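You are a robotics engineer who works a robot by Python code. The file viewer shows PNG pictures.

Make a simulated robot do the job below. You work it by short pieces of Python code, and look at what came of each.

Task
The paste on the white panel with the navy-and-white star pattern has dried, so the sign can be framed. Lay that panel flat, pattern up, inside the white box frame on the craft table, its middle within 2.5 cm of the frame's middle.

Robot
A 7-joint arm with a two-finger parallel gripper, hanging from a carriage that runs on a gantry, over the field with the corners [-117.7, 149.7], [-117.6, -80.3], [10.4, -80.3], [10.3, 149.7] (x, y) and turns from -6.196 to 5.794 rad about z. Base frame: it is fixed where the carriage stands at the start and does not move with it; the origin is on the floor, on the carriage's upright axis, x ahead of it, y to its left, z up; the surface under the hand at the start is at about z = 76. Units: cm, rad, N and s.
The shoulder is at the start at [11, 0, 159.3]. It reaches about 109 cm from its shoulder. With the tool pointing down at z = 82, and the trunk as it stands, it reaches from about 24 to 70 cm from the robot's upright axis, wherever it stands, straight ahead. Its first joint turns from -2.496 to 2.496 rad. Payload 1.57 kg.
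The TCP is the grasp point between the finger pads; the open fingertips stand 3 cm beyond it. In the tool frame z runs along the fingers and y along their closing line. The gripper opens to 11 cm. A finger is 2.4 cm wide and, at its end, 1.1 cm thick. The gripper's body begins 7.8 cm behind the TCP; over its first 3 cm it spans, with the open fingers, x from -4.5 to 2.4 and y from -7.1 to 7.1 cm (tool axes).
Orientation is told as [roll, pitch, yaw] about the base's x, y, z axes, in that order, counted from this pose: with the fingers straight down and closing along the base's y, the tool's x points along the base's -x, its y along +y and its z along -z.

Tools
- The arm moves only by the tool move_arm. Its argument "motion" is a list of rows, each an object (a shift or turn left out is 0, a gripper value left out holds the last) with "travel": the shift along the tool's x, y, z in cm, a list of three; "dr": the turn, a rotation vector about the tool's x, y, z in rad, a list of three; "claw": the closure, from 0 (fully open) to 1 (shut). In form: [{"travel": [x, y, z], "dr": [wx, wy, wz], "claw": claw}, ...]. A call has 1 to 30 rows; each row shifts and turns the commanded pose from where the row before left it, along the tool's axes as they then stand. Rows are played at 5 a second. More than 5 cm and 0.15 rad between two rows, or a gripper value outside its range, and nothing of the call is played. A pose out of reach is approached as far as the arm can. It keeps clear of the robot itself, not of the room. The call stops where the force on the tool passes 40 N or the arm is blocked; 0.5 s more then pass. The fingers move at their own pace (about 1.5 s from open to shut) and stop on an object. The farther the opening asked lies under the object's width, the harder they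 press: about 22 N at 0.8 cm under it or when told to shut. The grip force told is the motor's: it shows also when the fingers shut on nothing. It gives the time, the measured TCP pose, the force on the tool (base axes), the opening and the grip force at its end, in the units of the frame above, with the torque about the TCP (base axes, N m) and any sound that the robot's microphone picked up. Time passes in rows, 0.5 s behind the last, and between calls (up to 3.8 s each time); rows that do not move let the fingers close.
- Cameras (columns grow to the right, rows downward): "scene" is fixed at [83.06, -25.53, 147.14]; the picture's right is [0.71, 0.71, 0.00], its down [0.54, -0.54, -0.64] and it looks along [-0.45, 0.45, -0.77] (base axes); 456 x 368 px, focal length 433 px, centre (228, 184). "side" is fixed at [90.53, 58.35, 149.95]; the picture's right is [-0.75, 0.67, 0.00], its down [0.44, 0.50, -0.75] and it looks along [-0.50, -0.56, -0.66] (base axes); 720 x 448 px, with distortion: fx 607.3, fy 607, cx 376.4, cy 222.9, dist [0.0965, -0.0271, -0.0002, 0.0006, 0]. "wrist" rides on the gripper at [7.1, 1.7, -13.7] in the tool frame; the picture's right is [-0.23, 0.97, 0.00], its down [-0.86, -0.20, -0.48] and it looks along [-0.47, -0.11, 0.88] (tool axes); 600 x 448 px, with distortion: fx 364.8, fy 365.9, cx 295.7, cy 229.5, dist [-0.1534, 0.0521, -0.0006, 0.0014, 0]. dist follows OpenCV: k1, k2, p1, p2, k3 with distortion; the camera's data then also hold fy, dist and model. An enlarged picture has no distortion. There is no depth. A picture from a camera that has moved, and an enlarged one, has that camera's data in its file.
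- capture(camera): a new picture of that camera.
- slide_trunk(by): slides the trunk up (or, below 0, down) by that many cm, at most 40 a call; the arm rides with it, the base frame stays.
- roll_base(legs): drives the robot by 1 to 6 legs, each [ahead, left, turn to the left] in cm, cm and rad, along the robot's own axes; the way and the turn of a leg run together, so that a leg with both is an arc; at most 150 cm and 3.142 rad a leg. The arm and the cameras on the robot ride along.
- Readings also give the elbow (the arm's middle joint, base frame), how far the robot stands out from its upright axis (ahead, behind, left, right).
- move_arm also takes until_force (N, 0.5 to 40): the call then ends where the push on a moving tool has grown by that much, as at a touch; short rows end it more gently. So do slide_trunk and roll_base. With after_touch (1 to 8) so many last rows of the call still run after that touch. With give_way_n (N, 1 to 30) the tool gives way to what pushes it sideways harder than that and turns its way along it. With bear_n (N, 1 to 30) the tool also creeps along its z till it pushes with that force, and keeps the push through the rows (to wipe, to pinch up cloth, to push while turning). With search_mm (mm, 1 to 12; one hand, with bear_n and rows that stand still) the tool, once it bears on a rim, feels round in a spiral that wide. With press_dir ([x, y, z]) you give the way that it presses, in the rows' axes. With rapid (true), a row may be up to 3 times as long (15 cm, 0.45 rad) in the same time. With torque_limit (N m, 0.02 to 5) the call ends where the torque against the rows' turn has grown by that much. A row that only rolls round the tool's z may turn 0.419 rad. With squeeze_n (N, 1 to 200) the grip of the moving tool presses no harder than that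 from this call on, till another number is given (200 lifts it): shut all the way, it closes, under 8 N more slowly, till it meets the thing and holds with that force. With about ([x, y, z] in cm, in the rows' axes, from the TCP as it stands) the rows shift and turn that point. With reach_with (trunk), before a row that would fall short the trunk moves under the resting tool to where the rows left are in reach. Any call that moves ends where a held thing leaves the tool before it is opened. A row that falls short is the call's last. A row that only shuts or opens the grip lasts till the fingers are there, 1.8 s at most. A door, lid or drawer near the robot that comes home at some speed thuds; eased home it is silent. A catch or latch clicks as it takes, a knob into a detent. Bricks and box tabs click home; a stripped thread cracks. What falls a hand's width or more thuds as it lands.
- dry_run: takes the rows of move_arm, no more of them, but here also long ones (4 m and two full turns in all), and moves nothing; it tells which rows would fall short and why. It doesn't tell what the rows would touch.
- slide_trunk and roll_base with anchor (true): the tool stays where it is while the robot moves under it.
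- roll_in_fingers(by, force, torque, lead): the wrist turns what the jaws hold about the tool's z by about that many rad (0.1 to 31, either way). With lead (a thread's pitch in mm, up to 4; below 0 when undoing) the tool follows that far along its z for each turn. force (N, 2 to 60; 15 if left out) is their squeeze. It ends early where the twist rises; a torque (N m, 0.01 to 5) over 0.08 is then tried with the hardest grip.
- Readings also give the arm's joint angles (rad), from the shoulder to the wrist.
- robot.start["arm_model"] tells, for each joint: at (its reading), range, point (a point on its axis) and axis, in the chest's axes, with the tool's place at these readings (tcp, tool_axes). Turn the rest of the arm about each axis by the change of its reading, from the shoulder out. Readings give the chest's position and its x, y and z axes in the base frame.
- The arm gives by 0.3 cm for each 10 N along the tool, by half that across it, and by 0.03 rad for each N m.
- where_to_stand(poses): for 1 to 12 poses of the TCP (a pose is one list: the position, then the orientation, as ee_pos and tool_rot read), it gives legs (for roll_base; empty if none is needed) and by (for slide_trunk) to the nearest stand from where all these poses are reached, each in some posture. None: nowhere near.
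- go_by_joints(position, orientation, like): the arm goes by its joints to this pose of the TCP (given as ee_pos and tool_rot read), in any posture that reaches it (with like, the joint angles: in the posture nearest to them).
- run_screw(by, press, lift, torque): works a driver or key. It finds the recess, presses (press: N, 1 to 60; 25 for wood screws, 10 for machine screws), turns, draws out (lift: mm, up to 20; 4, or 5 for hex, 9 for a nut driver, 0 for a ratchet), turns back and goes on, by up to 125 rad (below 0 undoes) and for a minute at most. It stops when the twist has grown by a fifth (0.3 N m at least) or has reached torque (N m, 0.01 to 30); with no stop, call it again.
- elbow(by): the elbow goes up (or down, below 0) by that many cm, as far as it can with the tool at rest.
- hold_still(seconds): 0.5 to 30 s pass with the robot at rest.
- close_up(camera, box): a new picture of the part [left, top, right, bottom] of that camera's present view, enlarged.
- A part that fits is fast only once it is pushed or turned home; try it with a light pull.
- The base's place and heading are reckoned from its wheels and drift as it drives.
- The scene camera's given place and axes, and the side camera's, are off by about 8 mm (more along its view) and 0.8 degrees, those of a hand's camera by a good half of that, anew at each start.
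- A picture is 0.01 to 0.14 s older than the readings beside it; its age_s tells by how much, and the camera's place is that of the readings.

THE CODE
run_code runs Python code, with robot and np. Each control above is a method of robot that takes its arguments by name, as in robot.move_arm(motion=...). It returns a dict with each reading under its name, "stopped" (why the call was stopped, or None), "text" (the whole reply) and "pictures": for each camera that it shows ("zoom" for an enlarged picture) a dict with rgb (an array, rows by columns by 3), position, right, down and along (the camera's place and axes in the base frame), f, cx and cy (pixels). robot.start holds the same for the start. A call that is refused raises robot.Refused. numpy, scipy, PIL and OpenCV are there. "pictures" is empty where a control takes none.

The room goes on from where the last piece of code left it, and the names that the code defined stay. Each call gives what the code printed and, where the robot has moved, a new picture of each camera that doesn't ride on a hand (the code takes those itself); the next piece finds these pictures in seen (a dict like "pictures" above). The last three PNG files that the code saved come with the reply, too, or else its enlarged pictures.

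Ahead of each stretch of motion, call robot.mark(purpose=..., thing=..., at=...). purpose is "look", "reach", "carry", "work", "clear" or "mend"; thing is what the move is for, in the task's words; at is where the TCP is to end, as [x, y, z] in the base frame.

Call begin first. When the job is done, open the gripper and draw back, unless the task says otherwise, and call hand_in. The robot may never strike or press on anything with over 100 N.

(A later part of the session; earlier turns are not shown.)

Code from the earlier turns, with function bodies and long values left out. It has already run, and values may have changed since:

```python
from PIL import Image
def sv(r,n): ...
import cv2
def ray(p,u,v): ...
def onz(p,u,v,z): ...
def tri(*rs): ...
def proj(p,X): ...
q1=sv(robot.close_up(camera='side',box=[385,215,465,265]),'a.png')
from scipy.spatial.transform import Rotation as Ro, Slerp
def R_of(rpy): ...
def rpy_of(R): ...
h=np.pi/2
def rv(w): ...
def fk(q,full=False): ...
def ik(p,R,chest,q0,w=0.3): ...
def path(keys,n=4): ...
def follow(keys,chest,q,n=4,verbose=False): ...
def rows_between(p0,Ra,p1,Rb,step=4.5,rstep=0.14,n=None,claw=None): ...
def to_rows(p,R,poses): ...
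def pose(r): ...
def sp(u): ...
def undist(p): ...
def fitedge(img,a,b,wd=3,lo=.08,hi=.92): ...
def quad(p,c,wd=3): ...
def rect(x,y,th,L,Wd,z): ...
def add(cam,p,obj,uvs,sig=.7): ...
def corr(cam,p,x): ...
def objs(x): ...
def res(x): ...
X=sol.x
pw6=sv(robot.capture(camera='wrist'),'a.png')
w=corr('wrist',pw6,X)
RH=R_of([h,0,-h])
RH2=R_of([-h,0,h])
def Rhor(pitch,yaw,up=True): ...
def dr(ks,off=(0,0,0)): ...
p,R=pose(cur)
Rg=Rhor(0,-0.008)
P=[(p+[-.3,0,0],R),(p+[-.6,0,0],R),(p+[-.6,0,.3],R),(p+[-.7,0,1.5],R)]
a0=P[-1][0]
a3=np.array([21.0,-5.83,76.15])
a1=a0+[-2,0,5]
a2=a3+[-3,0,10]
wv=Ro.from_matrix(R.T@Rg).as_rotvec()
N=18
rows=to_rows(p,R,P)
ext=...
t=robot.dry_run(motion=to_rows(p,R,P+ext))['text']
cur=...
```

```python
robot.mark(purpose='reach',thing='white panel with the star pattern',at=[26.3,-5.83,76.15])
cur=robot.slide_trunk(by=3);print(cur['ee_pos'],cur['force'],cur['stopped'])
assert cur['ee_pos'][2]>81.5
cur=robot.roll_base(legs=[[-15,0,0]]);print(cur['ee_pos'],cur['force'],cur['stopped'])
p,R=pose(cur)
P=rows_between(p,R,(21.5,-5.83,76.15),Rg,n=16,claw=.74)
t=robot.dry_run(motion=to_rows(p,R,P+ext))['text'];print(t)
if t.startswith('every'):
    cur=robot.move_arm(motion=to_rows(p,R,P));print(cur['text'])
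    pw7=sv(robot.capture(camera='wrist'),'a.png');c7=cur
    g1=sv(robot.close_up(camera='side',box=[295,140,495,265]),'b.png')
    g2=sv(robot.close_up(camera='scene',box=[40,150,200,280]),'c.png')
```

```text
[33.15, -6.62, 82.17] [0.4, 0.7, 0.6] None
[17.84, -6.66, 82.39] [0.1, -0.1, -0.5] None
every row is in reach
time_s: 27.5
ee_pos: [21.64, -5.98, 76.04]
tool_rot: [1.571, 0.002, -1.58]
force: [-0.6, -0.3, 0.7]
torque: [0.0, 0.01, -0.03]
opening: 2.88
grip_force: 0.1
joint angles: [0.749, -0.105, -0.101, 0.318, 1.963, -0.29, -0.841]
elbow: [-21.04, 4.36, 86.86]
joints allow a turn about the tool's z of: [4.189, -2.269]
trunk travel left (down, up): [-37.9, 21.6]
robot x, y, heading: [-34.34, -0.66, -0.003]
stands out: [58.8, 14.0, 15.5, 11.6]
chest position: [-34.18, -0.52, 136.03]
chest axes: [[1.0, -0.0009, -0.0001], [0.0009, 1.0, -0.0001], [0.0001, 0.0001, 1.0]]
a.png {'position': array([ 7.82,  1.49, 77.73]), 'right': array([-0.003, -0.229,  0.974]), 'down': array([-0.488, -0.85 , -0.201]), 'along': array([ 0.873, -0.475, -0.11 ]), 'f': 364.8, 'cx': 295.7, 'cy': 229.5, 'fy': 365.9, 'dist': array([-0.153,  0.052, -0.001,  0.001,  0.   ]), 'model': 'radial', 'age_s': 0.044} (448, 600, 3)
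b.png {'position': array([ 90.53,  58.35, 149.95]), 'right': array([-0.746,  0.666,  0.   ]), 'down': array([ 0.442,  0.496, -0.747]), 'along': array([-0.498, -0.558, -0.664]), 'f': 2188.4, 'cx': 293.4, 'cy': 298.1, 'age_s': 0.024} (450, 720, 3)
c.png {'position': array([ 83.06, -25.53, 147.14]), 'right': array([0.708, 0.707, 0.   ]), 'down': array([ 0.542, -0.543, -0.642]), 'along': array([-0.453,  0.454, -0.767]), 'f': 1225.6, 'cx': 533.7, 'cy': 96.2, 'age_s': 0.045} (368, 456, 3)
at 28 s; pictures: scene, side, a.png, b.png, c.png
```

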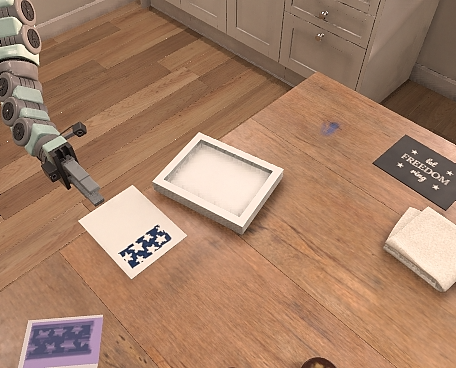

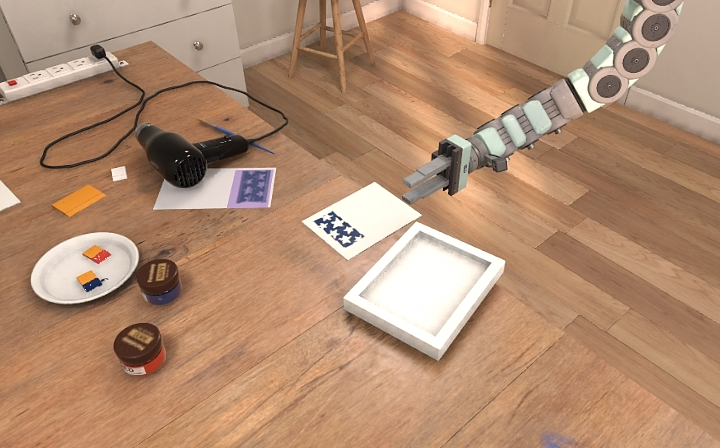

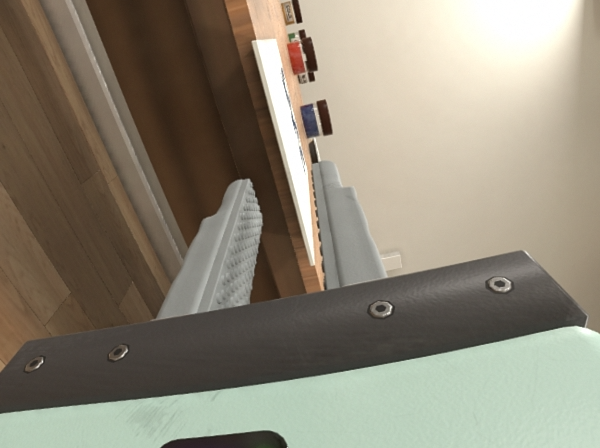

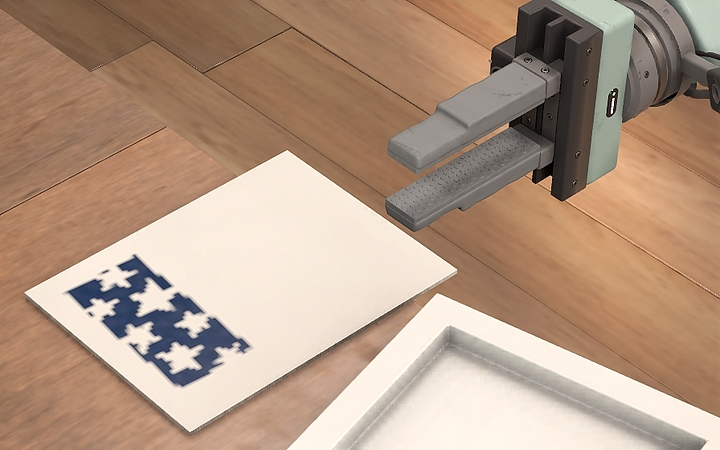

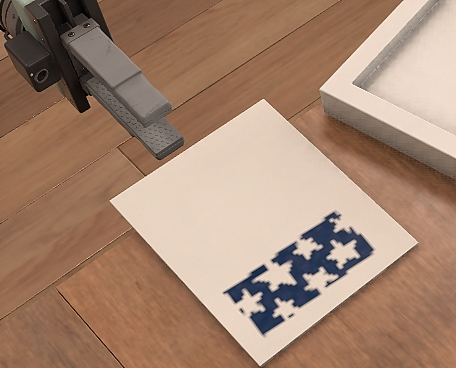

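```python
G1=corr('side',g1,X);G2=corr('scene',g2,X)
u1=quad(g1,[(457,270),(287,150),(24,292),(190,432)],2);u2=quad(g2,[(264,99),(109,200),(260,365),(418,243)],2)
PC=np.array([tri(ray(G1,*a),ray(G2,*b))[0] for a,b in zip(u1,u2)]);print(PC,PC.mean(0))
w=corr('wrist',pw7,X)
print([proj(w,c) for c in PC])
p,R=pose(cur)
def overlay(pc,ptsl,name,sc=2):
    im=cv2.resize(pc['rgb'],None,fx=sc,fy=sc,interpolation=cv2.INTER_CUBIC)
    for c in ptsl:
        uv=(proj(pc,c)+.5)*sc-.5
        if np.abs(uv).max()<5000: cv2.circle(im,tuple(int(round(x)) for x in uv),2,(255,0,0),-1)
    Image.fromarray(im).save(name)
tips=[p+R@[sx*1.2,sy,3] for sx in(-1,1) for sy in(-2.54,-1.44,1.44,2.54)]
overlay(w,tips+list(PC),'a.png');overlay(G1,tips,'b.png');overlay(G2,tips,'c.png')
```

```text
[[ 27.094   0.956  76.305]
 [ 26.92  -12.262  76.294]
 [ 44.623 -12.473  76.277]
 [ 44.798   0.75   76.299]] [35.859 -5.757 76.294]
[array([263.483,  46.745]), array([318.682, 269.095]), array([309.156, 173.339]), array([278.767,  42.625])]
at 28 s; pictures: a.png, b.png, c.png
```

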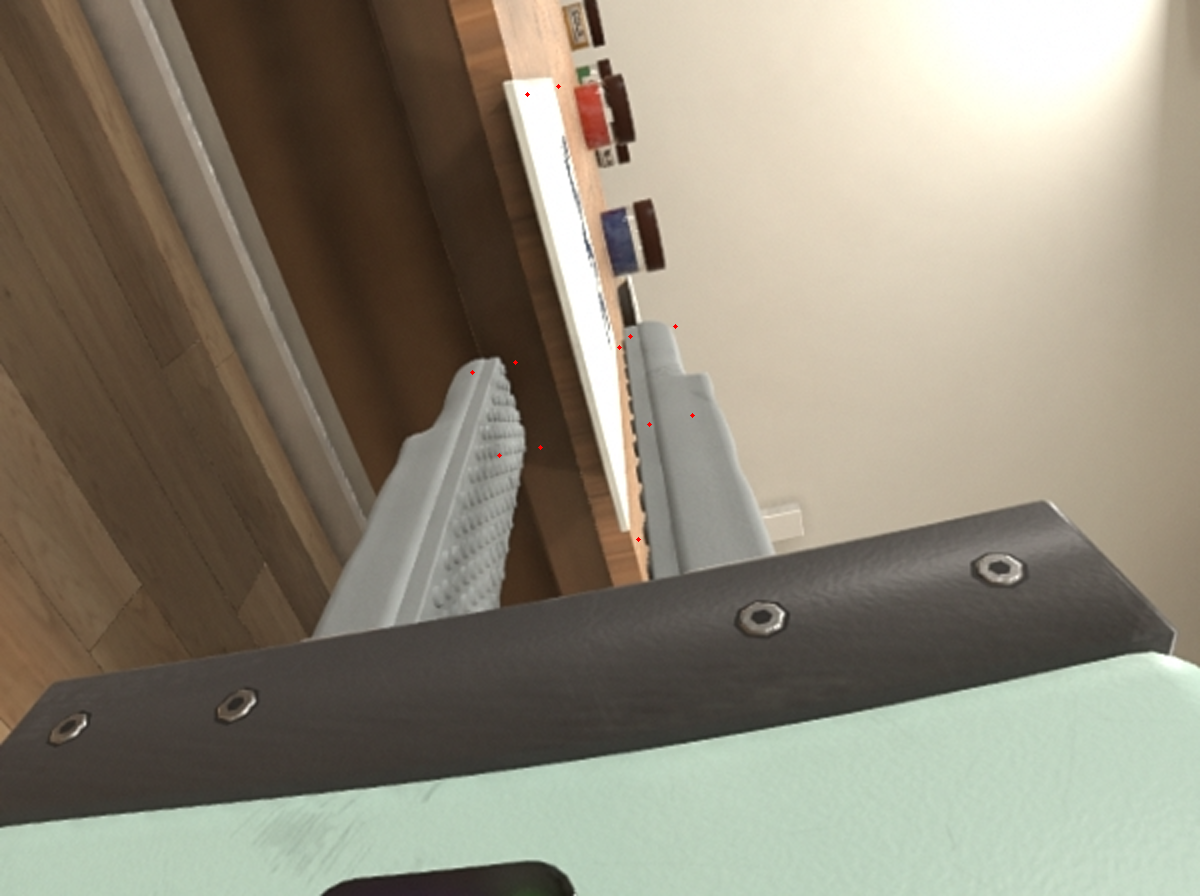

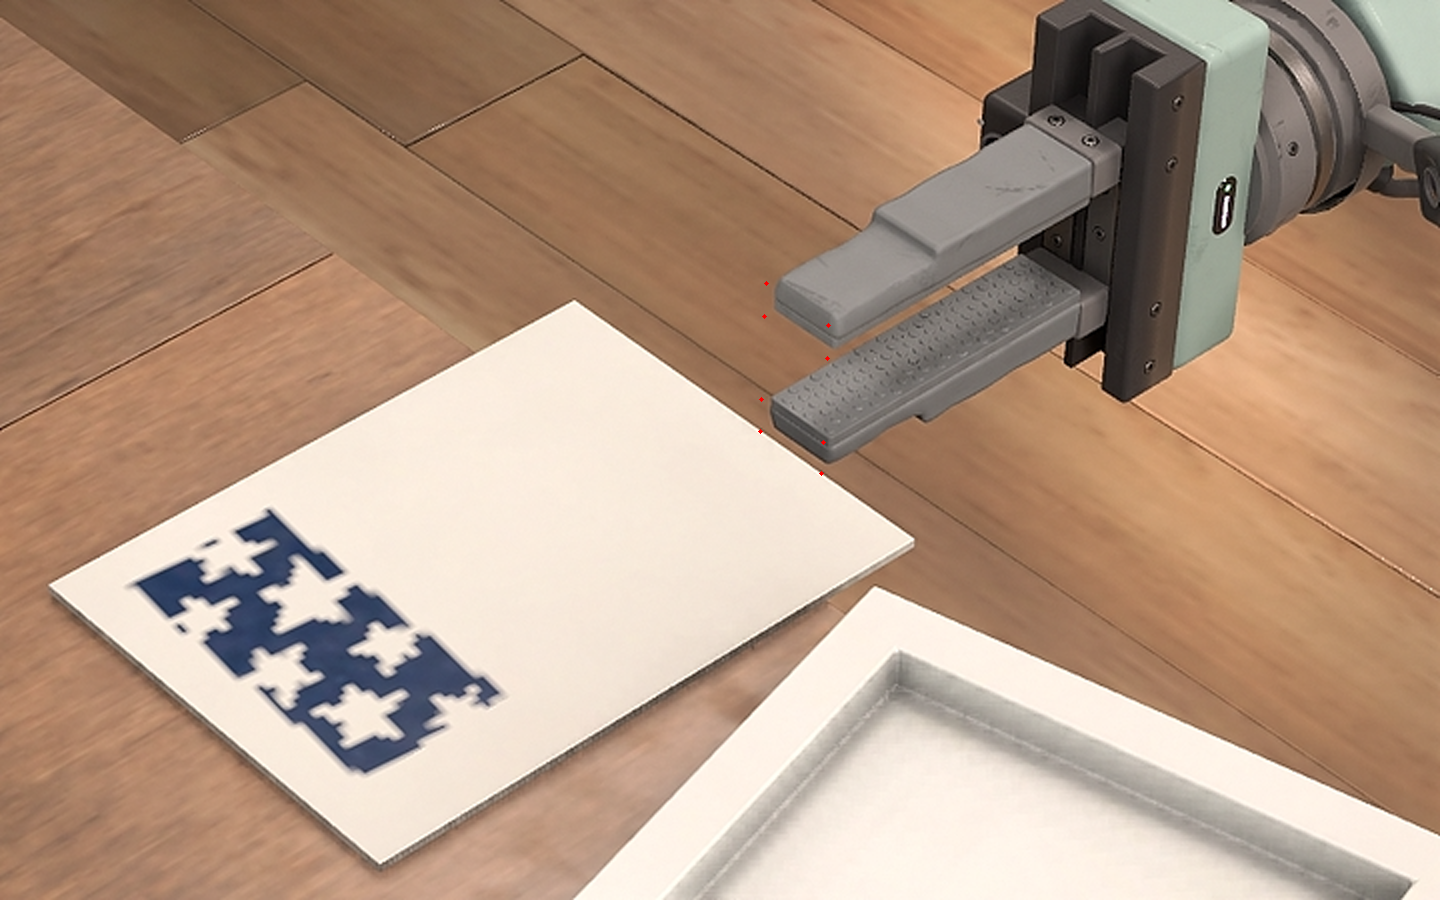

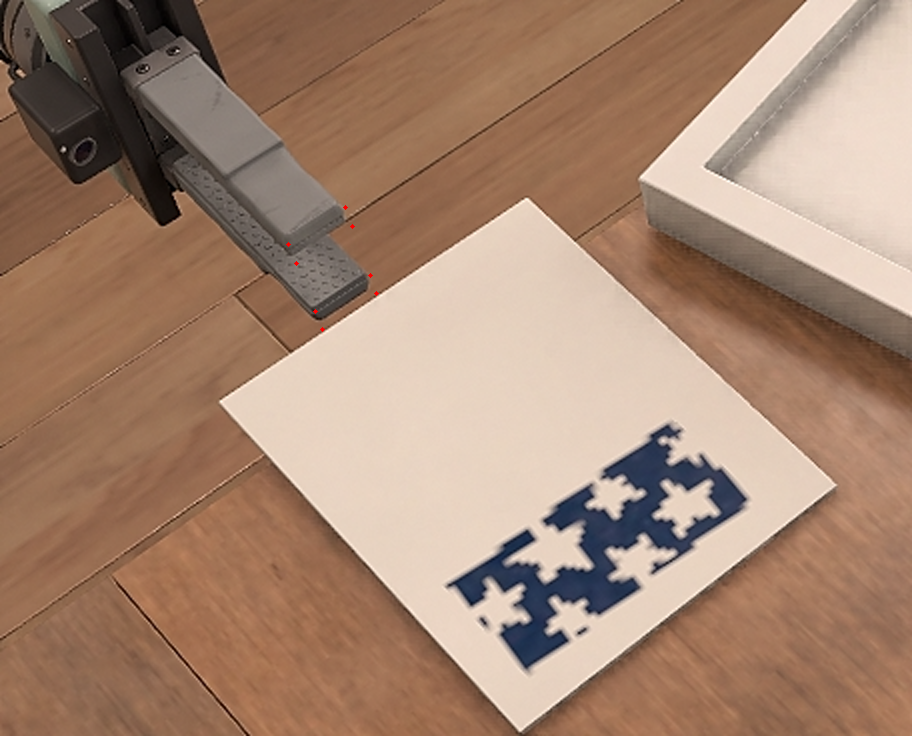

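```python
p,R=pose(cur);p=np.array([21.6,-5.93,76.07])
Rg=Rhor(0,-0.012)
P=rows_between(p,R,(26.4,-5.7,76.16),Rg,n=5,claw=.82)
rows=to_rows(p,R,P)+[{'claw':1.0}]
cur=robot.move_arm(motion=rows);print(cur['text'])
pw8=sv(robot.capture(camera='wrist'),'a.png');c8=cur
g3=sv(robot.close_up(camera='side',box=[295,140,495,265]),'b.png')
g4=sv(robot.close_up(camera='scene',box=[40,150,200,280]),'c.png')
```

```text
time_s: 29.7
ee_pos: [26.3, -5.43, 76.25]
tool_rot: [1.573, 0.002, -1.578]
force: [-0.1, 0.7, 0.2]
torque: [-0.03, 0.07, 0.02]
opening: 0.22
grip_force: 22.2
joint angles: [0.747, -0.07, -0.145, 0.288, 1.927, -0.276, -0.894]
elbow: [-17.08, 3.4, 87.55]
joints allow a turn about the tool's z of: [4.189, -2.094]
trunk travel left (down, up): [-37.9, 21.6]
robot x, y, heading: [-34.34, -0.66, -0.001]
stands out: [63.6, 14.0, 14.4, 11.2]
chest position: [-34.17, -0.52, 136.03]
chest axes: [[1.0, -0.0009, 0.0], [0.0009, 1.0, 0.0], [0.0, 0.0, 1.0]]
a.png {'position': array([12.56,  1.82, 77.92]), 'right': array([-0.005, -0.23 ,  0.973]), 'down': array([-0.485, -0.851, -0.203]), 'along': array([ 0.875, -0.473, -0.107]), 'f': 364.8, 'cx': 295.7, 'cy': 229.5, 'fy': 365.9, 'dist': array([-0.153,  0.052, -0.001,  0.001,  0.   ]), 'model': 'radial', 'age_s': 0.041} (448, 600, 3)
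b.png {'position': array([ 90.53,  58.35, 149.95]), 'right': array([-0.746,  0.666,  0.   ]), 'down': array([ 0.442,  0.496, -0.747]), 'along': array([-0.498, -0.558, -0.664]), 'f': 2188.4, 'cx': 293.4, 'cy': 298.1, 'age_s': 0.021} (450, 720, 3)
c.png {'position': array([ 83.06, -25.53, 147.14]), 'right': array([0.708, 0.707, 0.   ]), 'down': array([ 0.542, -0.543, -0.642]), 'along': array([-0.453,  0.454, -0.767]), 'f': 1225.6, 'cx': 533.7, 'cy': 96.2, 'age_s': 0.042} (368, 456, 3)
at 30 s; pictures: scene, side, a.png, b.png, c.png
```

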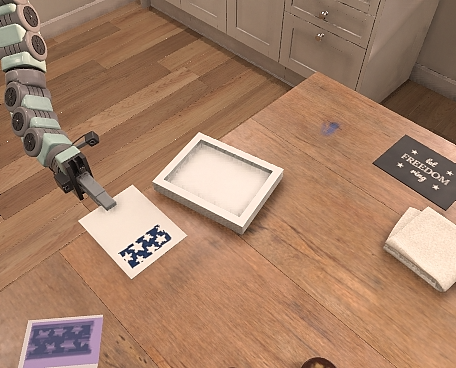

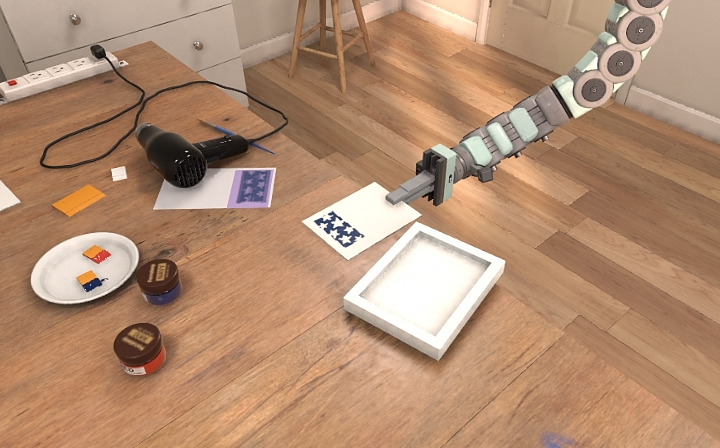

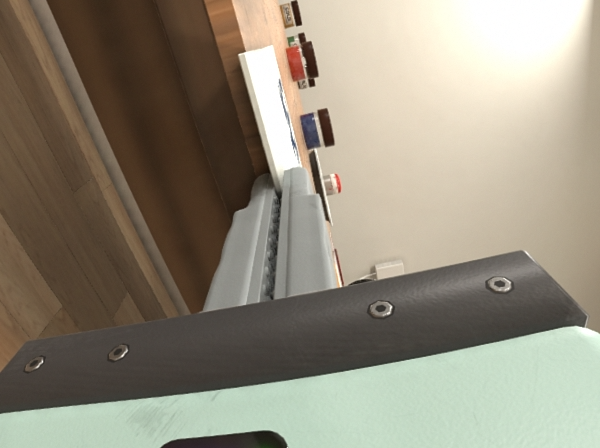

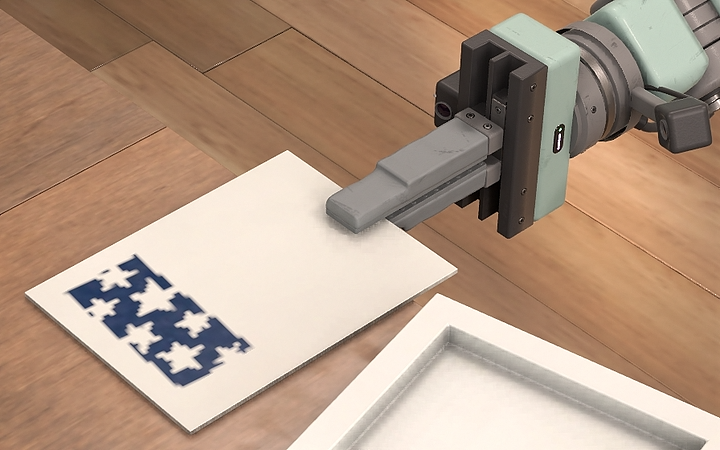

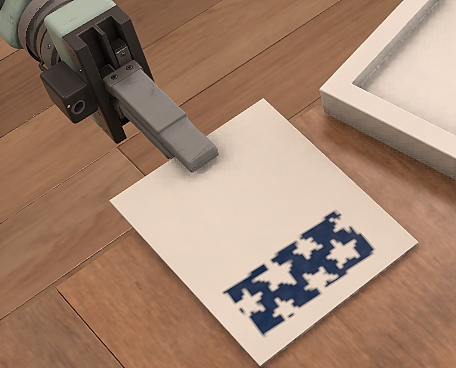

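```python
FX,FY,FT=X[23:26];ZT=X[30]
eu=np.array([np.cos(FT),np.sin(FT),0]);ev=np.array([-np.sin(FT),np.cos(FT),0]);ez=np.array([0,0,1.])
def F(u,v,z): return np.array([FX,FY,0])+u*eu+v*ev+z*ez
def toF(P_): 
    d=np.array(P_)-[FX,FY,0];return np.stack([d@eu,d@ev,d@ez],-1)
# floor depth from the inner corner
o,d=ray(corr('side',q1,X),311,186);c=objs(X)['FI'][1]
tt=((c-o)[:2]@d[:2])/(d[:2]@d[:2]);print('floor',o+tt*d,c,proj(corr('side',q1,X),c))
p,R=pose(cur)
for off in [(0,0,0),(0,0,6)]:
    ks=[(p+[0,0,6],R),(F(-9.5,0,83),Rhor(.18,FT)),(F(-9.2,0,80.8),Rhor(.18,FT)),(F(-8.2,0,82),Rhor(.7,FT)),(F(-12,0,83.5),Rhor(.7,FT)),(F(-17,0,88),Rhor(.7,FT))]
    print(off,dr(ks,off))
```

```text
floor [32.323  5.48  77.456] [32.386  5.411 78.76 ] [309.531 135.592]
(0, 0, 0) every row is in reach
(0, 0, 6) every row is in reach
at 30 s; pictures: scene, side
```

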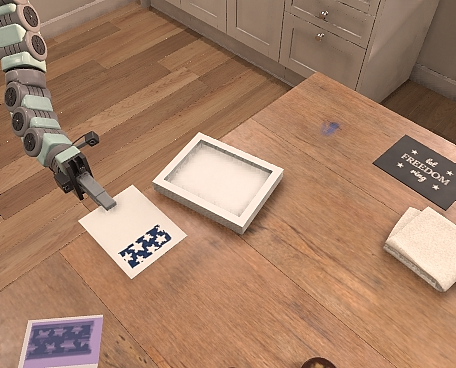

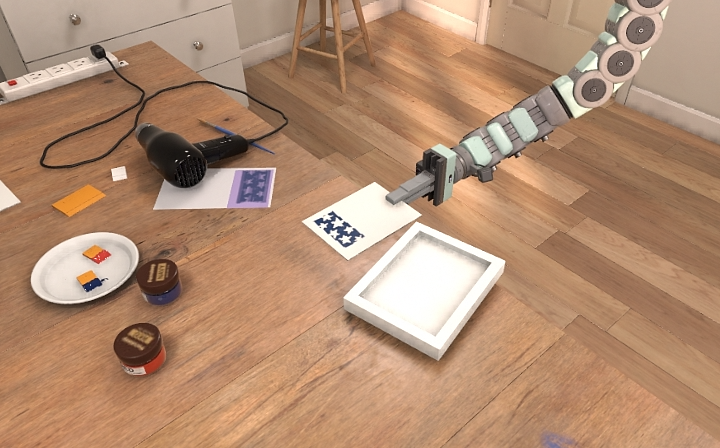

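```python
robot.mark(purpose='carry',thing='white panel with the star pattern',at=[float(x) for x in F(-9.3,0,80.9)])
p,R=pose(cur);p=np.array([26.35,-5.55,76.2]);R=Rg
P=[(p+[0,0,dz],R) for dz in (.5,1.6,3,4.4,5.5)]
cur=robot.move_arm(motion=to_rows(p,R,P));print(cur['text']);cmd=P[-1]
def panel_pred(r):
    a,b=pose(r);return np.array([a+b@[sx*6.6,.15,zz] for sx,zz in [(1,.7),(-1,.7),(-1,18.4),(1,18.4)]])
pw9=sv(robot.capture(camera='wrist'),'a.png');c9=cur
g3=sv(robot.close_up(camera='side',box=[285,130,485,255]),'b.png')
overlay(corr('side',g3,X),panel_pred(cur),'b.png',1)
```

```text
time_s: 31.1
ee_pos: [26.4, -5.58, 81.48]
tool_rot: [1.571, 0.002, -1.578]
force: [-0.4, 0.1, -1.2]
torque: [0.01, 0.02, -0.03]
opening: 0.21
grip_force: 22.3
joint angles: [0.543, -0.094, -0.12, 0.374, 1.88, -0.206, -0.649]
elbow: [-19.35, 4.1, 88.69]
joints allow a turn about the tool's z of: [4.189, -2.269]
trunk travel left (down, up): [-37.9, 21.6]
robot x, y, heading: [-34.34, -0.66, -0.001]
stands out: [63.7, 14.0, 14.3, 11.3]
chest position: [-34.16, -0.54, 136.02]
chest axes: [[1.0, -0.0009, 0.0], [0.0009, 1.0, 0.0], [0.0, 0.0, 1.0]]
a.png {'position': array([12.71,  1.63, 83.27]), 'right': array([-0.003, -0.23 ,  0.973]), 'down': array([-0.486, -0.85 , -0.202]), 'along': array([ 0.874, -0.474, -0.109]), 'f': 364.8, 'cx': 295.7, 'cy': 229.5, 'fy': 365.9, 'dist': array([-0.153,  0.052, -0.001,  0.001,  0.   ]), 'model': 'radial', 'age_s': 0.04} (448, 600, 3)
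b.png {'position': array([ 90.53,  58.35, 149.95]), 'right': array([-0.746,  0.666,  0.   ]), 'down': array([ 0.442,  0.496, -0.747]), 'along': array([-0.498, -0.558, -0.664]), 'f': 2189.9, 'cx': 329.3, 'cy': 334.1, 'age_s': 0.02} (450, 720, 3)
at 31 s; pictures: scene, side, a.png, b.png
```

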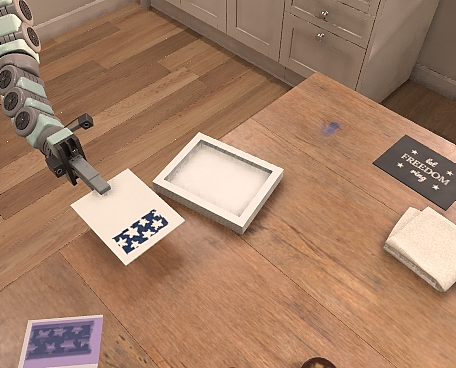

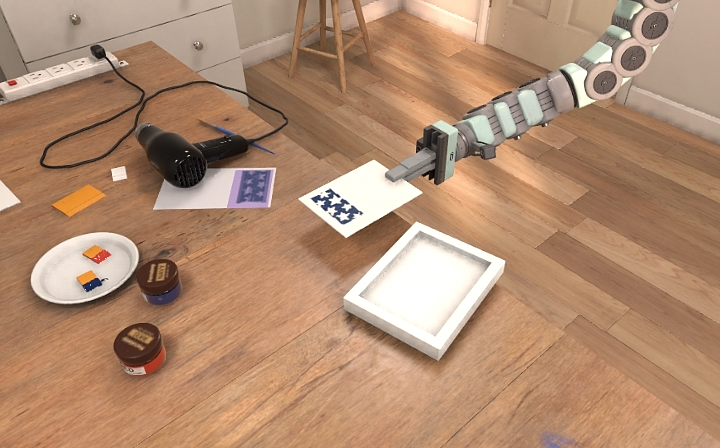

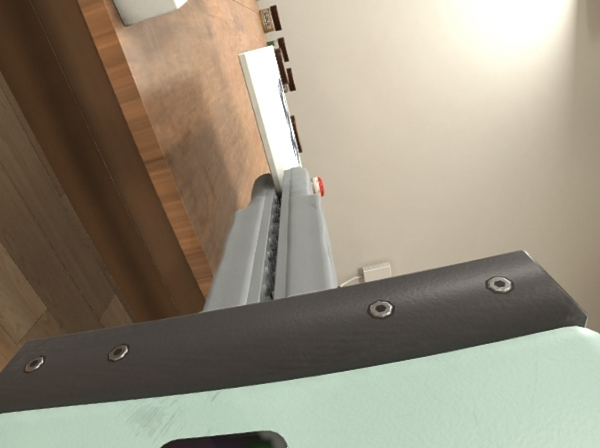

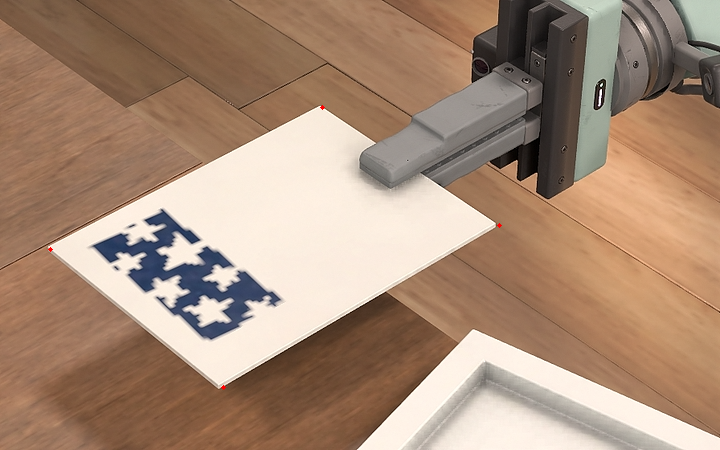

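```python
p,R=cmd;tgt=F(-9.8,0.1,83.0);P=[];N=12
for i in range(1,N+1):
    u=i/N;v=3*u*u-2*u**3
    q=p+(tgt-p)*v;q[2]=p[2]+(tgt[2]-p[2])*u+1.0*np.sin(np.pi*u)
    P.append((q,Rhor(.18*u*u,-.012+(FT+.004+.012)*v)))
cur=robot.move_arm(motion=to_rows(p,R,P));print(cur['text']);cmd=P[-1]
def measure(pred,wd=6,show=True):
    a=list(robot.close_up(camera='side',box=[335,200,525,360])['pictures'].values())[0]
    b=list(robot.close_up(camera='scene',box=[143,110,293,238])['pictures'].values())[0]
    Aa,Bb=corr('side',a,X),corr('scene',b,X)
    ua=quad(a,quad(a,[proj(Aa,c) for c in pred],wd),2);ub=quad(b,quad(b,[proj(Bb,c) for c in pred],wd),2)
    T=[tri(ray(Aa,*i),ray(Bb,*j)) for i,j in zip(ua,ub)];C=np.array([t[0] for t in T])
    print(np.c_[toF(C),[t[1][0] for t in T]]);print('pred',toF(pred))
    overlay(Aa,C,'b.png');overlay(Bb,C,'c.png');return C,Aa,Bb
pw10=sv(robot.capture(camera='wrist'),'a.png')
C,Aa,Bb=measure(panel_pred(cur))
```

```text
time_s: 34.5
ee_pos: [30.14, 12.07, 82.84]
tool_rot: [1.397, -0.001, -1.332]
force: [0.3, 0.1, -0.3]
torque: [0.0, 0.09, 0.01]
opening: 0.21
grip_force: 22.1
joint angles: [0.072, -0.072, -0.185, 0.417, 1.042, -0.115, 0.11]
elbow: [-16.92, 7.08, 90.58]
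joints allow a turn about the tool's z of: [3.665, -6.283]
trunk travel left (down, up): [-38.0, 21.5]
robot x, y, heading: [-34.34, -0.66, -0.001]
stands out: [67.7, 14.0, 18.3, 10.0]
chest position: [-34.19, -0.48, 136.19]
chest axes: [[1.0, -0.0009, -0.0001], [0.0009, 1.0, 0.0], [0.0001, 0.0, 1.0]]
a.png {'position': array([15.48, 15.87, 86.86]), 'right': array([ 0.217, -0.179,  0.96 ]), 'down': array([-0.29 , -0.951, -0.112]), 'along': array([ 0.932, -0.254, -0.258]), 'f': 364.8, 'cx': 295.7, 'cy': 229.5, 'fy': 365.9, 'dist': array([-0.153,  0.052, -0.001,  0.001,  0.   ]), 'model': 'radial', 'age_s': 0.032} (448, 600, 3)
[[-9.315  6.578 82.68   0.025]
 [-9.136 -6.615 82.879  0.   ]
 [ 8.289 -6.584 79.755  0.009]
 [ 8.439  6.81  80.077  0.051]]
pred [[-9.037  6.715 82.86 ]
 [-8.988 -6.484 82.873]
 [ 8.446 -6.422 79.813]
 [ 8.396  6.778 79.799]]
at 35 s; pictures: scene, side, a.png, b.png, c.png
```

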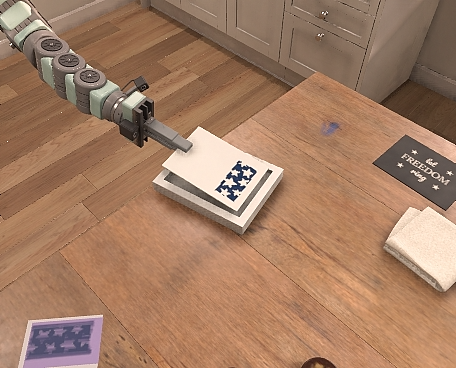

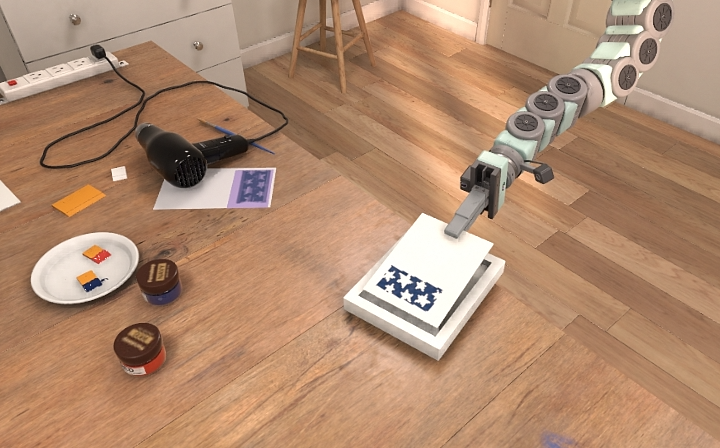

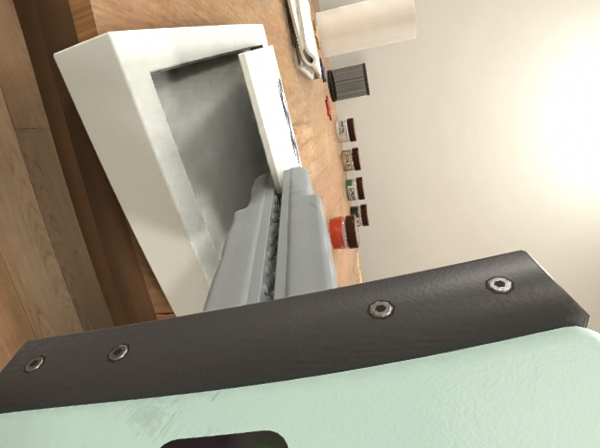

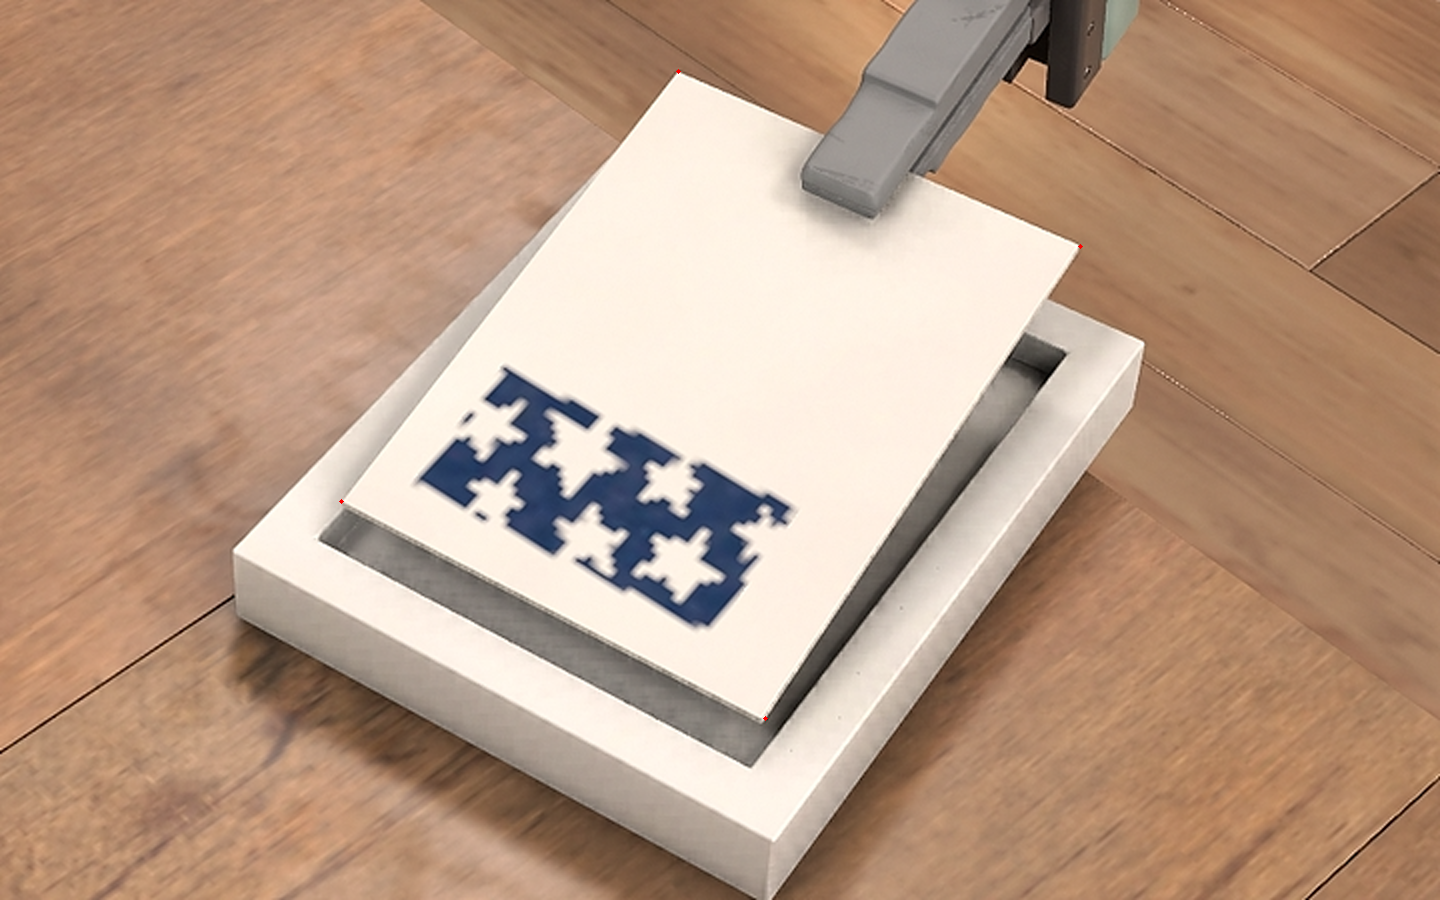

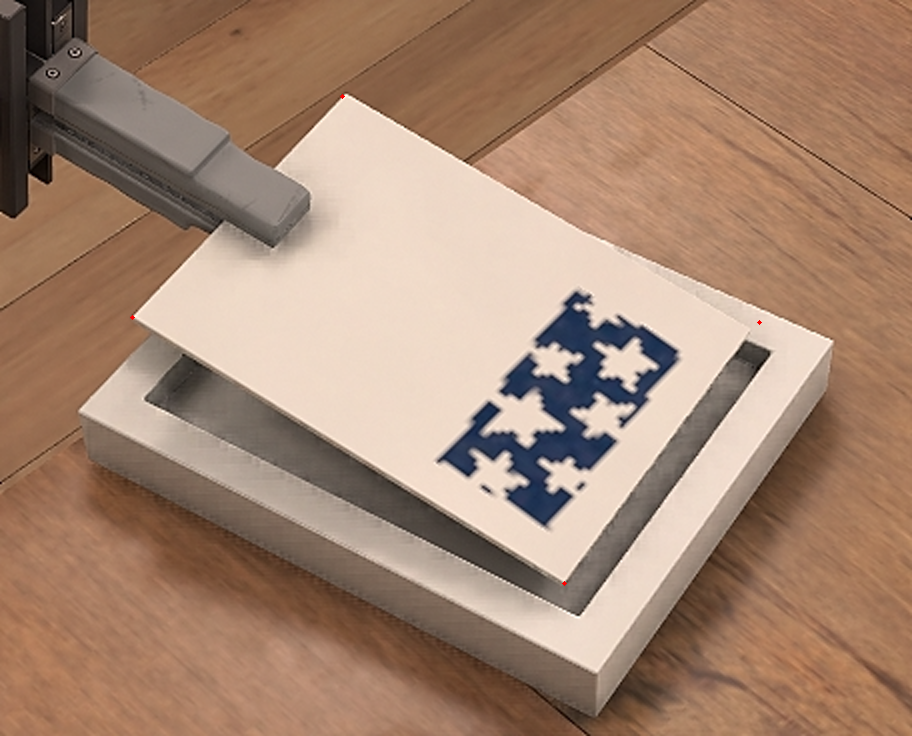

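```python
p,R=cmd
P=[(p+du*eu+dz*ez+.02*ev,R) for du,dz in [(.15,-.45),(.3,-.9),(.45,-1.3),(.58,-1.6),(.66,-1.8),(.68,-1.95)]]
cur=robot.move_arm(motion=to_rows(p,R,P),until_force=4);print(cur['text']);cmd=P[-1]
pw11=sv(robot.capture(camera='wrist'),'a.png')
C,Aa,Bb=measure(panel_pred(cur)-.15*eu-.13*ev,wd=3)
```

```text
time_s: 36.3
ee_pos: [30.78, 12.2, 81.02]
tool_rot: [1.393, 0.002, -1.329]
force: [0.2, 0.7, 0.2]
torque: [-0.03, -0.12, 0.01]
opening: 0.21
grip_force: 21.4
joint angles: [-0.009, -0.054, -0.122, 0.393, 1.227, -0.077, 0.059]
elbow: [-16.46, 5.3, 89.2]
joints allow a turn about the tool's z of: [4.363, -6.283]
trunk travel left (down, up): [-38.0, 21.5]
robot x, y, heading: [-34.34, -0.66, -0.003]
stands out: [68.4, 14.0, 18.5, 10.0]
chest position: [-34.35, -0.47, 135.92]
chest axes: [[1.0, -0.0009, 0.0001], [0.0009, 1.0, 0.0], [-0.0001, 0.0, 1.0]]
a.png {'position': array([16.19, 16.16, 85.07]), 'right': array([ 0.222, -0.18 ,  0.958]), 'down': array([-0.288, -0.951, -0.111]), 'along': array([ 0.931, -0.252, -0.263]), 'f': 364.8, 'cx': 295.7, 'cy': 229.5, 'fy': 365.9, 'dist': array([-0.153,  0.052, -0.001,  0.001,  0.   ]), 'model': 'radial', 'age_s': 0.047} (448, 600, 3)
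[[-8.481  6.639 80.989  0.022]
 [-8.486 -6.617 80.985  0.031]
 [ 8.8   -6.598 77.909  0.   ]
 [ 8.735  6.678 77.877  0.05 ]]
pred [[-8.554  6.565 81.057]
 [-8.465 -6.635 81.031]
 [ 8.956 -6.511 77.9  ]
 [ 8.866  6.689 77.927]]
at 36 s; pictures: scene, side, a.png, b.png, c.png
```

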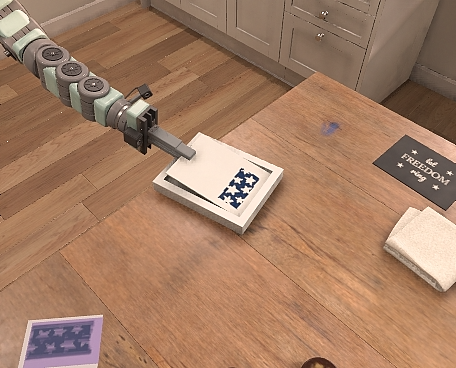

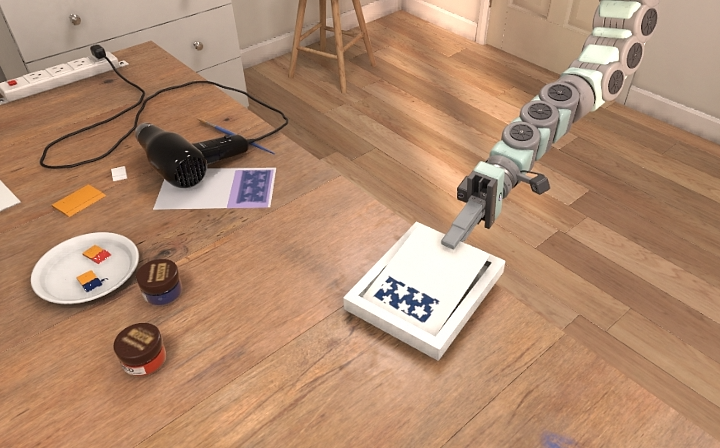

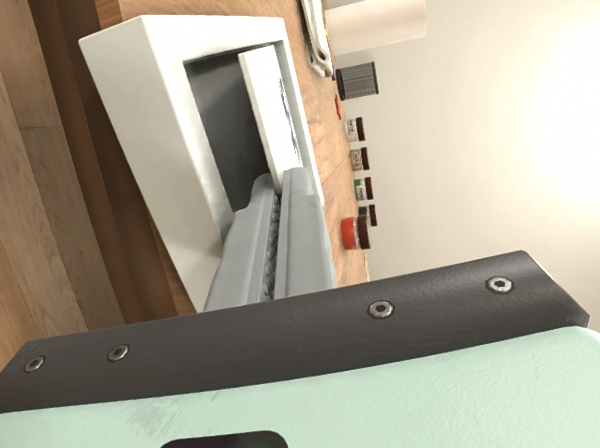

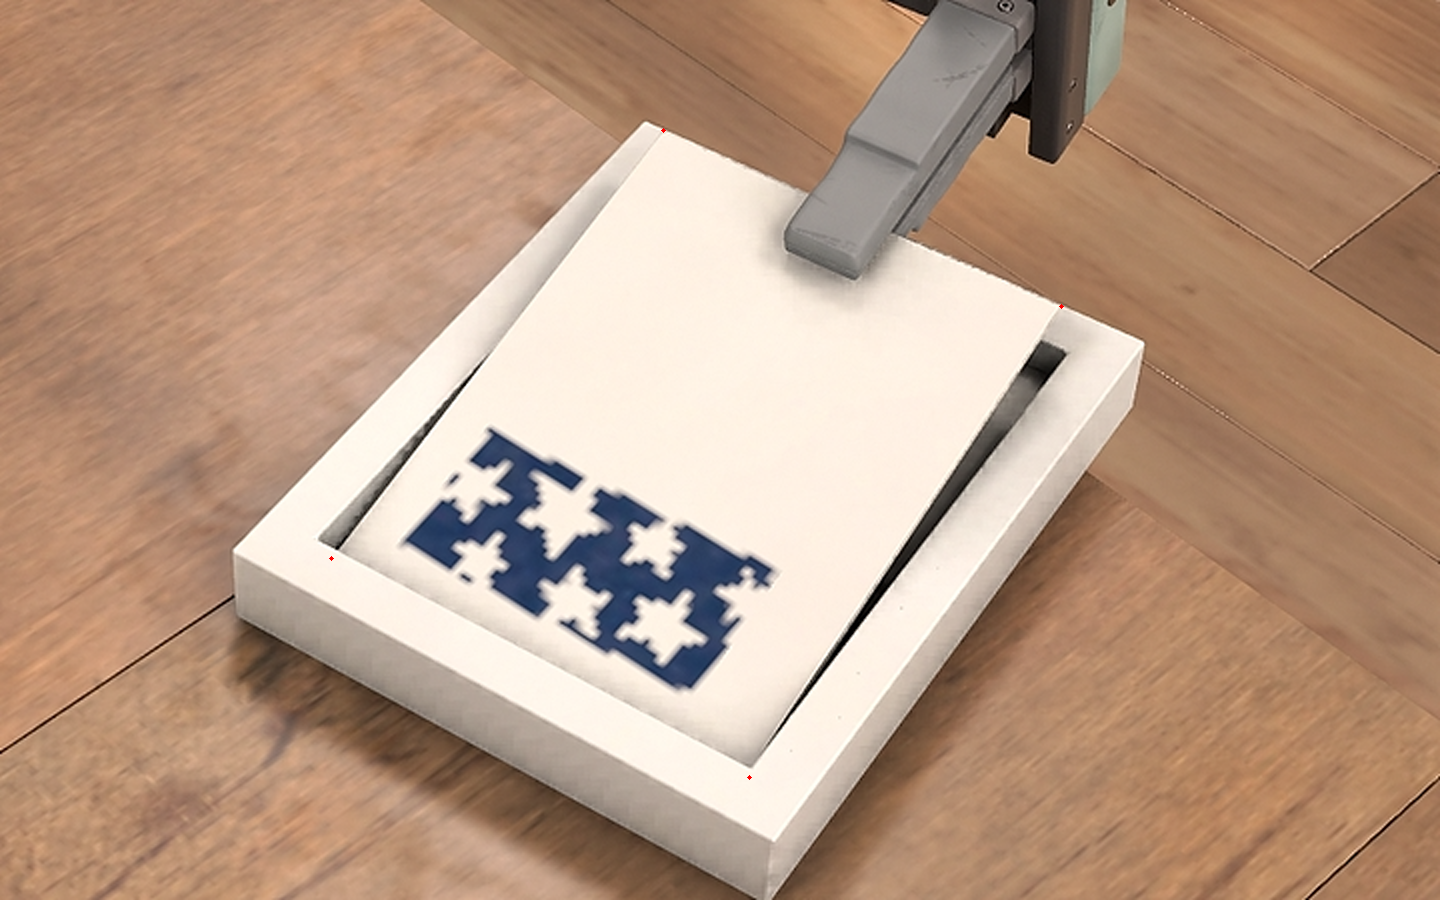

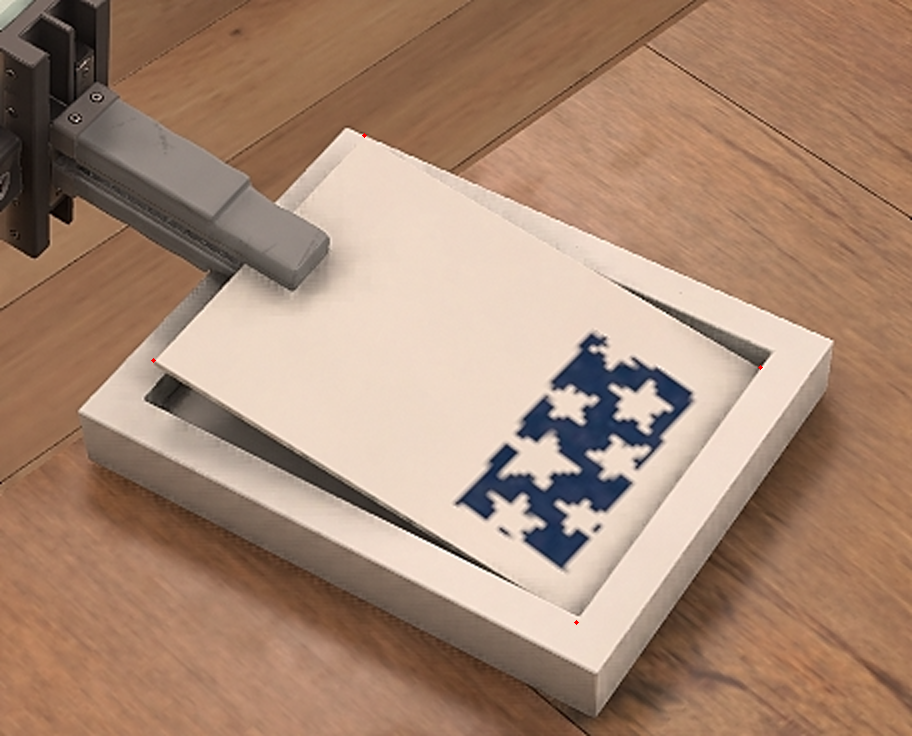

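```python
robot.mark(purpose='clear',thing='white panel with the star pattern',at=[float(x) for x in F(-17,0,88)])
p,R=cmd;yawc=FT+.004
E0=p+R@[0,-.12,.7];E1=E0+[0,0,-.28]+0.03*eu
def at_edge(E,al,op,d=.7):
    Rr=Rhor(al,yawc);return E-Rr@[0,-op/2,d],Rr
cl=lambda op:1-op/11
P=[(p,R,cl(1.3))]+[(*at_edge(E1,.18,1.3),cl(1.3))]*3
ops=[1.3,1.3,1.45,1.65,1.85,2.05,2.25,2.4,2.4];cmds=[1.3,1.67,1.67,2.04,2.04,2.4,2.4,2.4,2.4]
for i in range(9): P.append((*at_edge(E1,.18+.52*(i+1)/9,ops[i]),cl(cmds[i])))
P[0]=(p+(P[1][0]-p)*.5,R,cl(1.3))
rows=to_rows(p,R,P);t=robot.dry_run(motion=rows)['text'];print(t)
if t.startswith('every'):
    cur=robot.move_arm(motion=rows,until_force=6);print(cur['text']);cmd=P[-1][:2]
    pw12=sv(robot.capture(camera='wrist'),'a.png')
    C,Aa,Bb=measure(np.array([F(-8.53,6.6,80.7),F(-8.53,-6.6,80.7),F(8.92,-6.6,77.75),F(8.92,6.6,77.75)]),wd=3)
```

```text
every row is in reach
time_s: 39.3
ee_pos: [31.6, 12.44, 81.78]
tool_rot: [0.871, -0.002, -1.332]
force: [-1.6, -0.6, -1.0]
torque: [-0.02, -0.01, -0.02]
opening: 2.43
grip_force: 0.3
joint angles: [0.236, -0.049, -0.571, 0.459, -0.443, -0.311, 0.606]
elbow: [-8.56, 16.0, 102.32]
joints allow a turn about the tool's z of: [2.443, -5.585]
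trunk travel left (down, up): [-38.0, 21.5]
robot x, y, heading: [-34.34, -0.66, -0.003]
stands out: [69.8, 14.0, 24.3, 10.0]
chest position: [-34.35, -0.63, 136.15]
chest axes: [[1.0, -0.0009, 0.0], [0.0009, 1.0, 0.0], [0.0, 0.0, 1.0]]
a.png {'position': array([20.68, 17.18, 91.77]), 'right': array([ 0.663, -0.07 ,  0.746]), 'down': array([-0.277, -0.948,  0.157]), 'along': array([ 0.696, -0.31 , -0.647]), 'f': 364.8, 'cx': 295.7, 'cy': 229.5, 'fy': 365.9, 'dist': array([-0.153,  0.052, -0.001,  0.001,  0.   ]), 'model': 'radial', 'age_s': 0.026} (448, 600, 3)
[[-8.644  6.715 80.544  0.251]
 [-8.67  -6.527 80.528  0.24 ]
 [ 8.837 -6.598 77.906  0.023]
 [ 8.878  6.663 77.778  0.125]]
pred [[-8.53  6.6  80.7 ]
 [-8.53 -6.6  80.7 ]
 [ 8.92 -6.6  77.75]
 [ 8.92  6.6  77.75]]
at 39 s; pictures: scene, side, a.png, b.png, c.png
```

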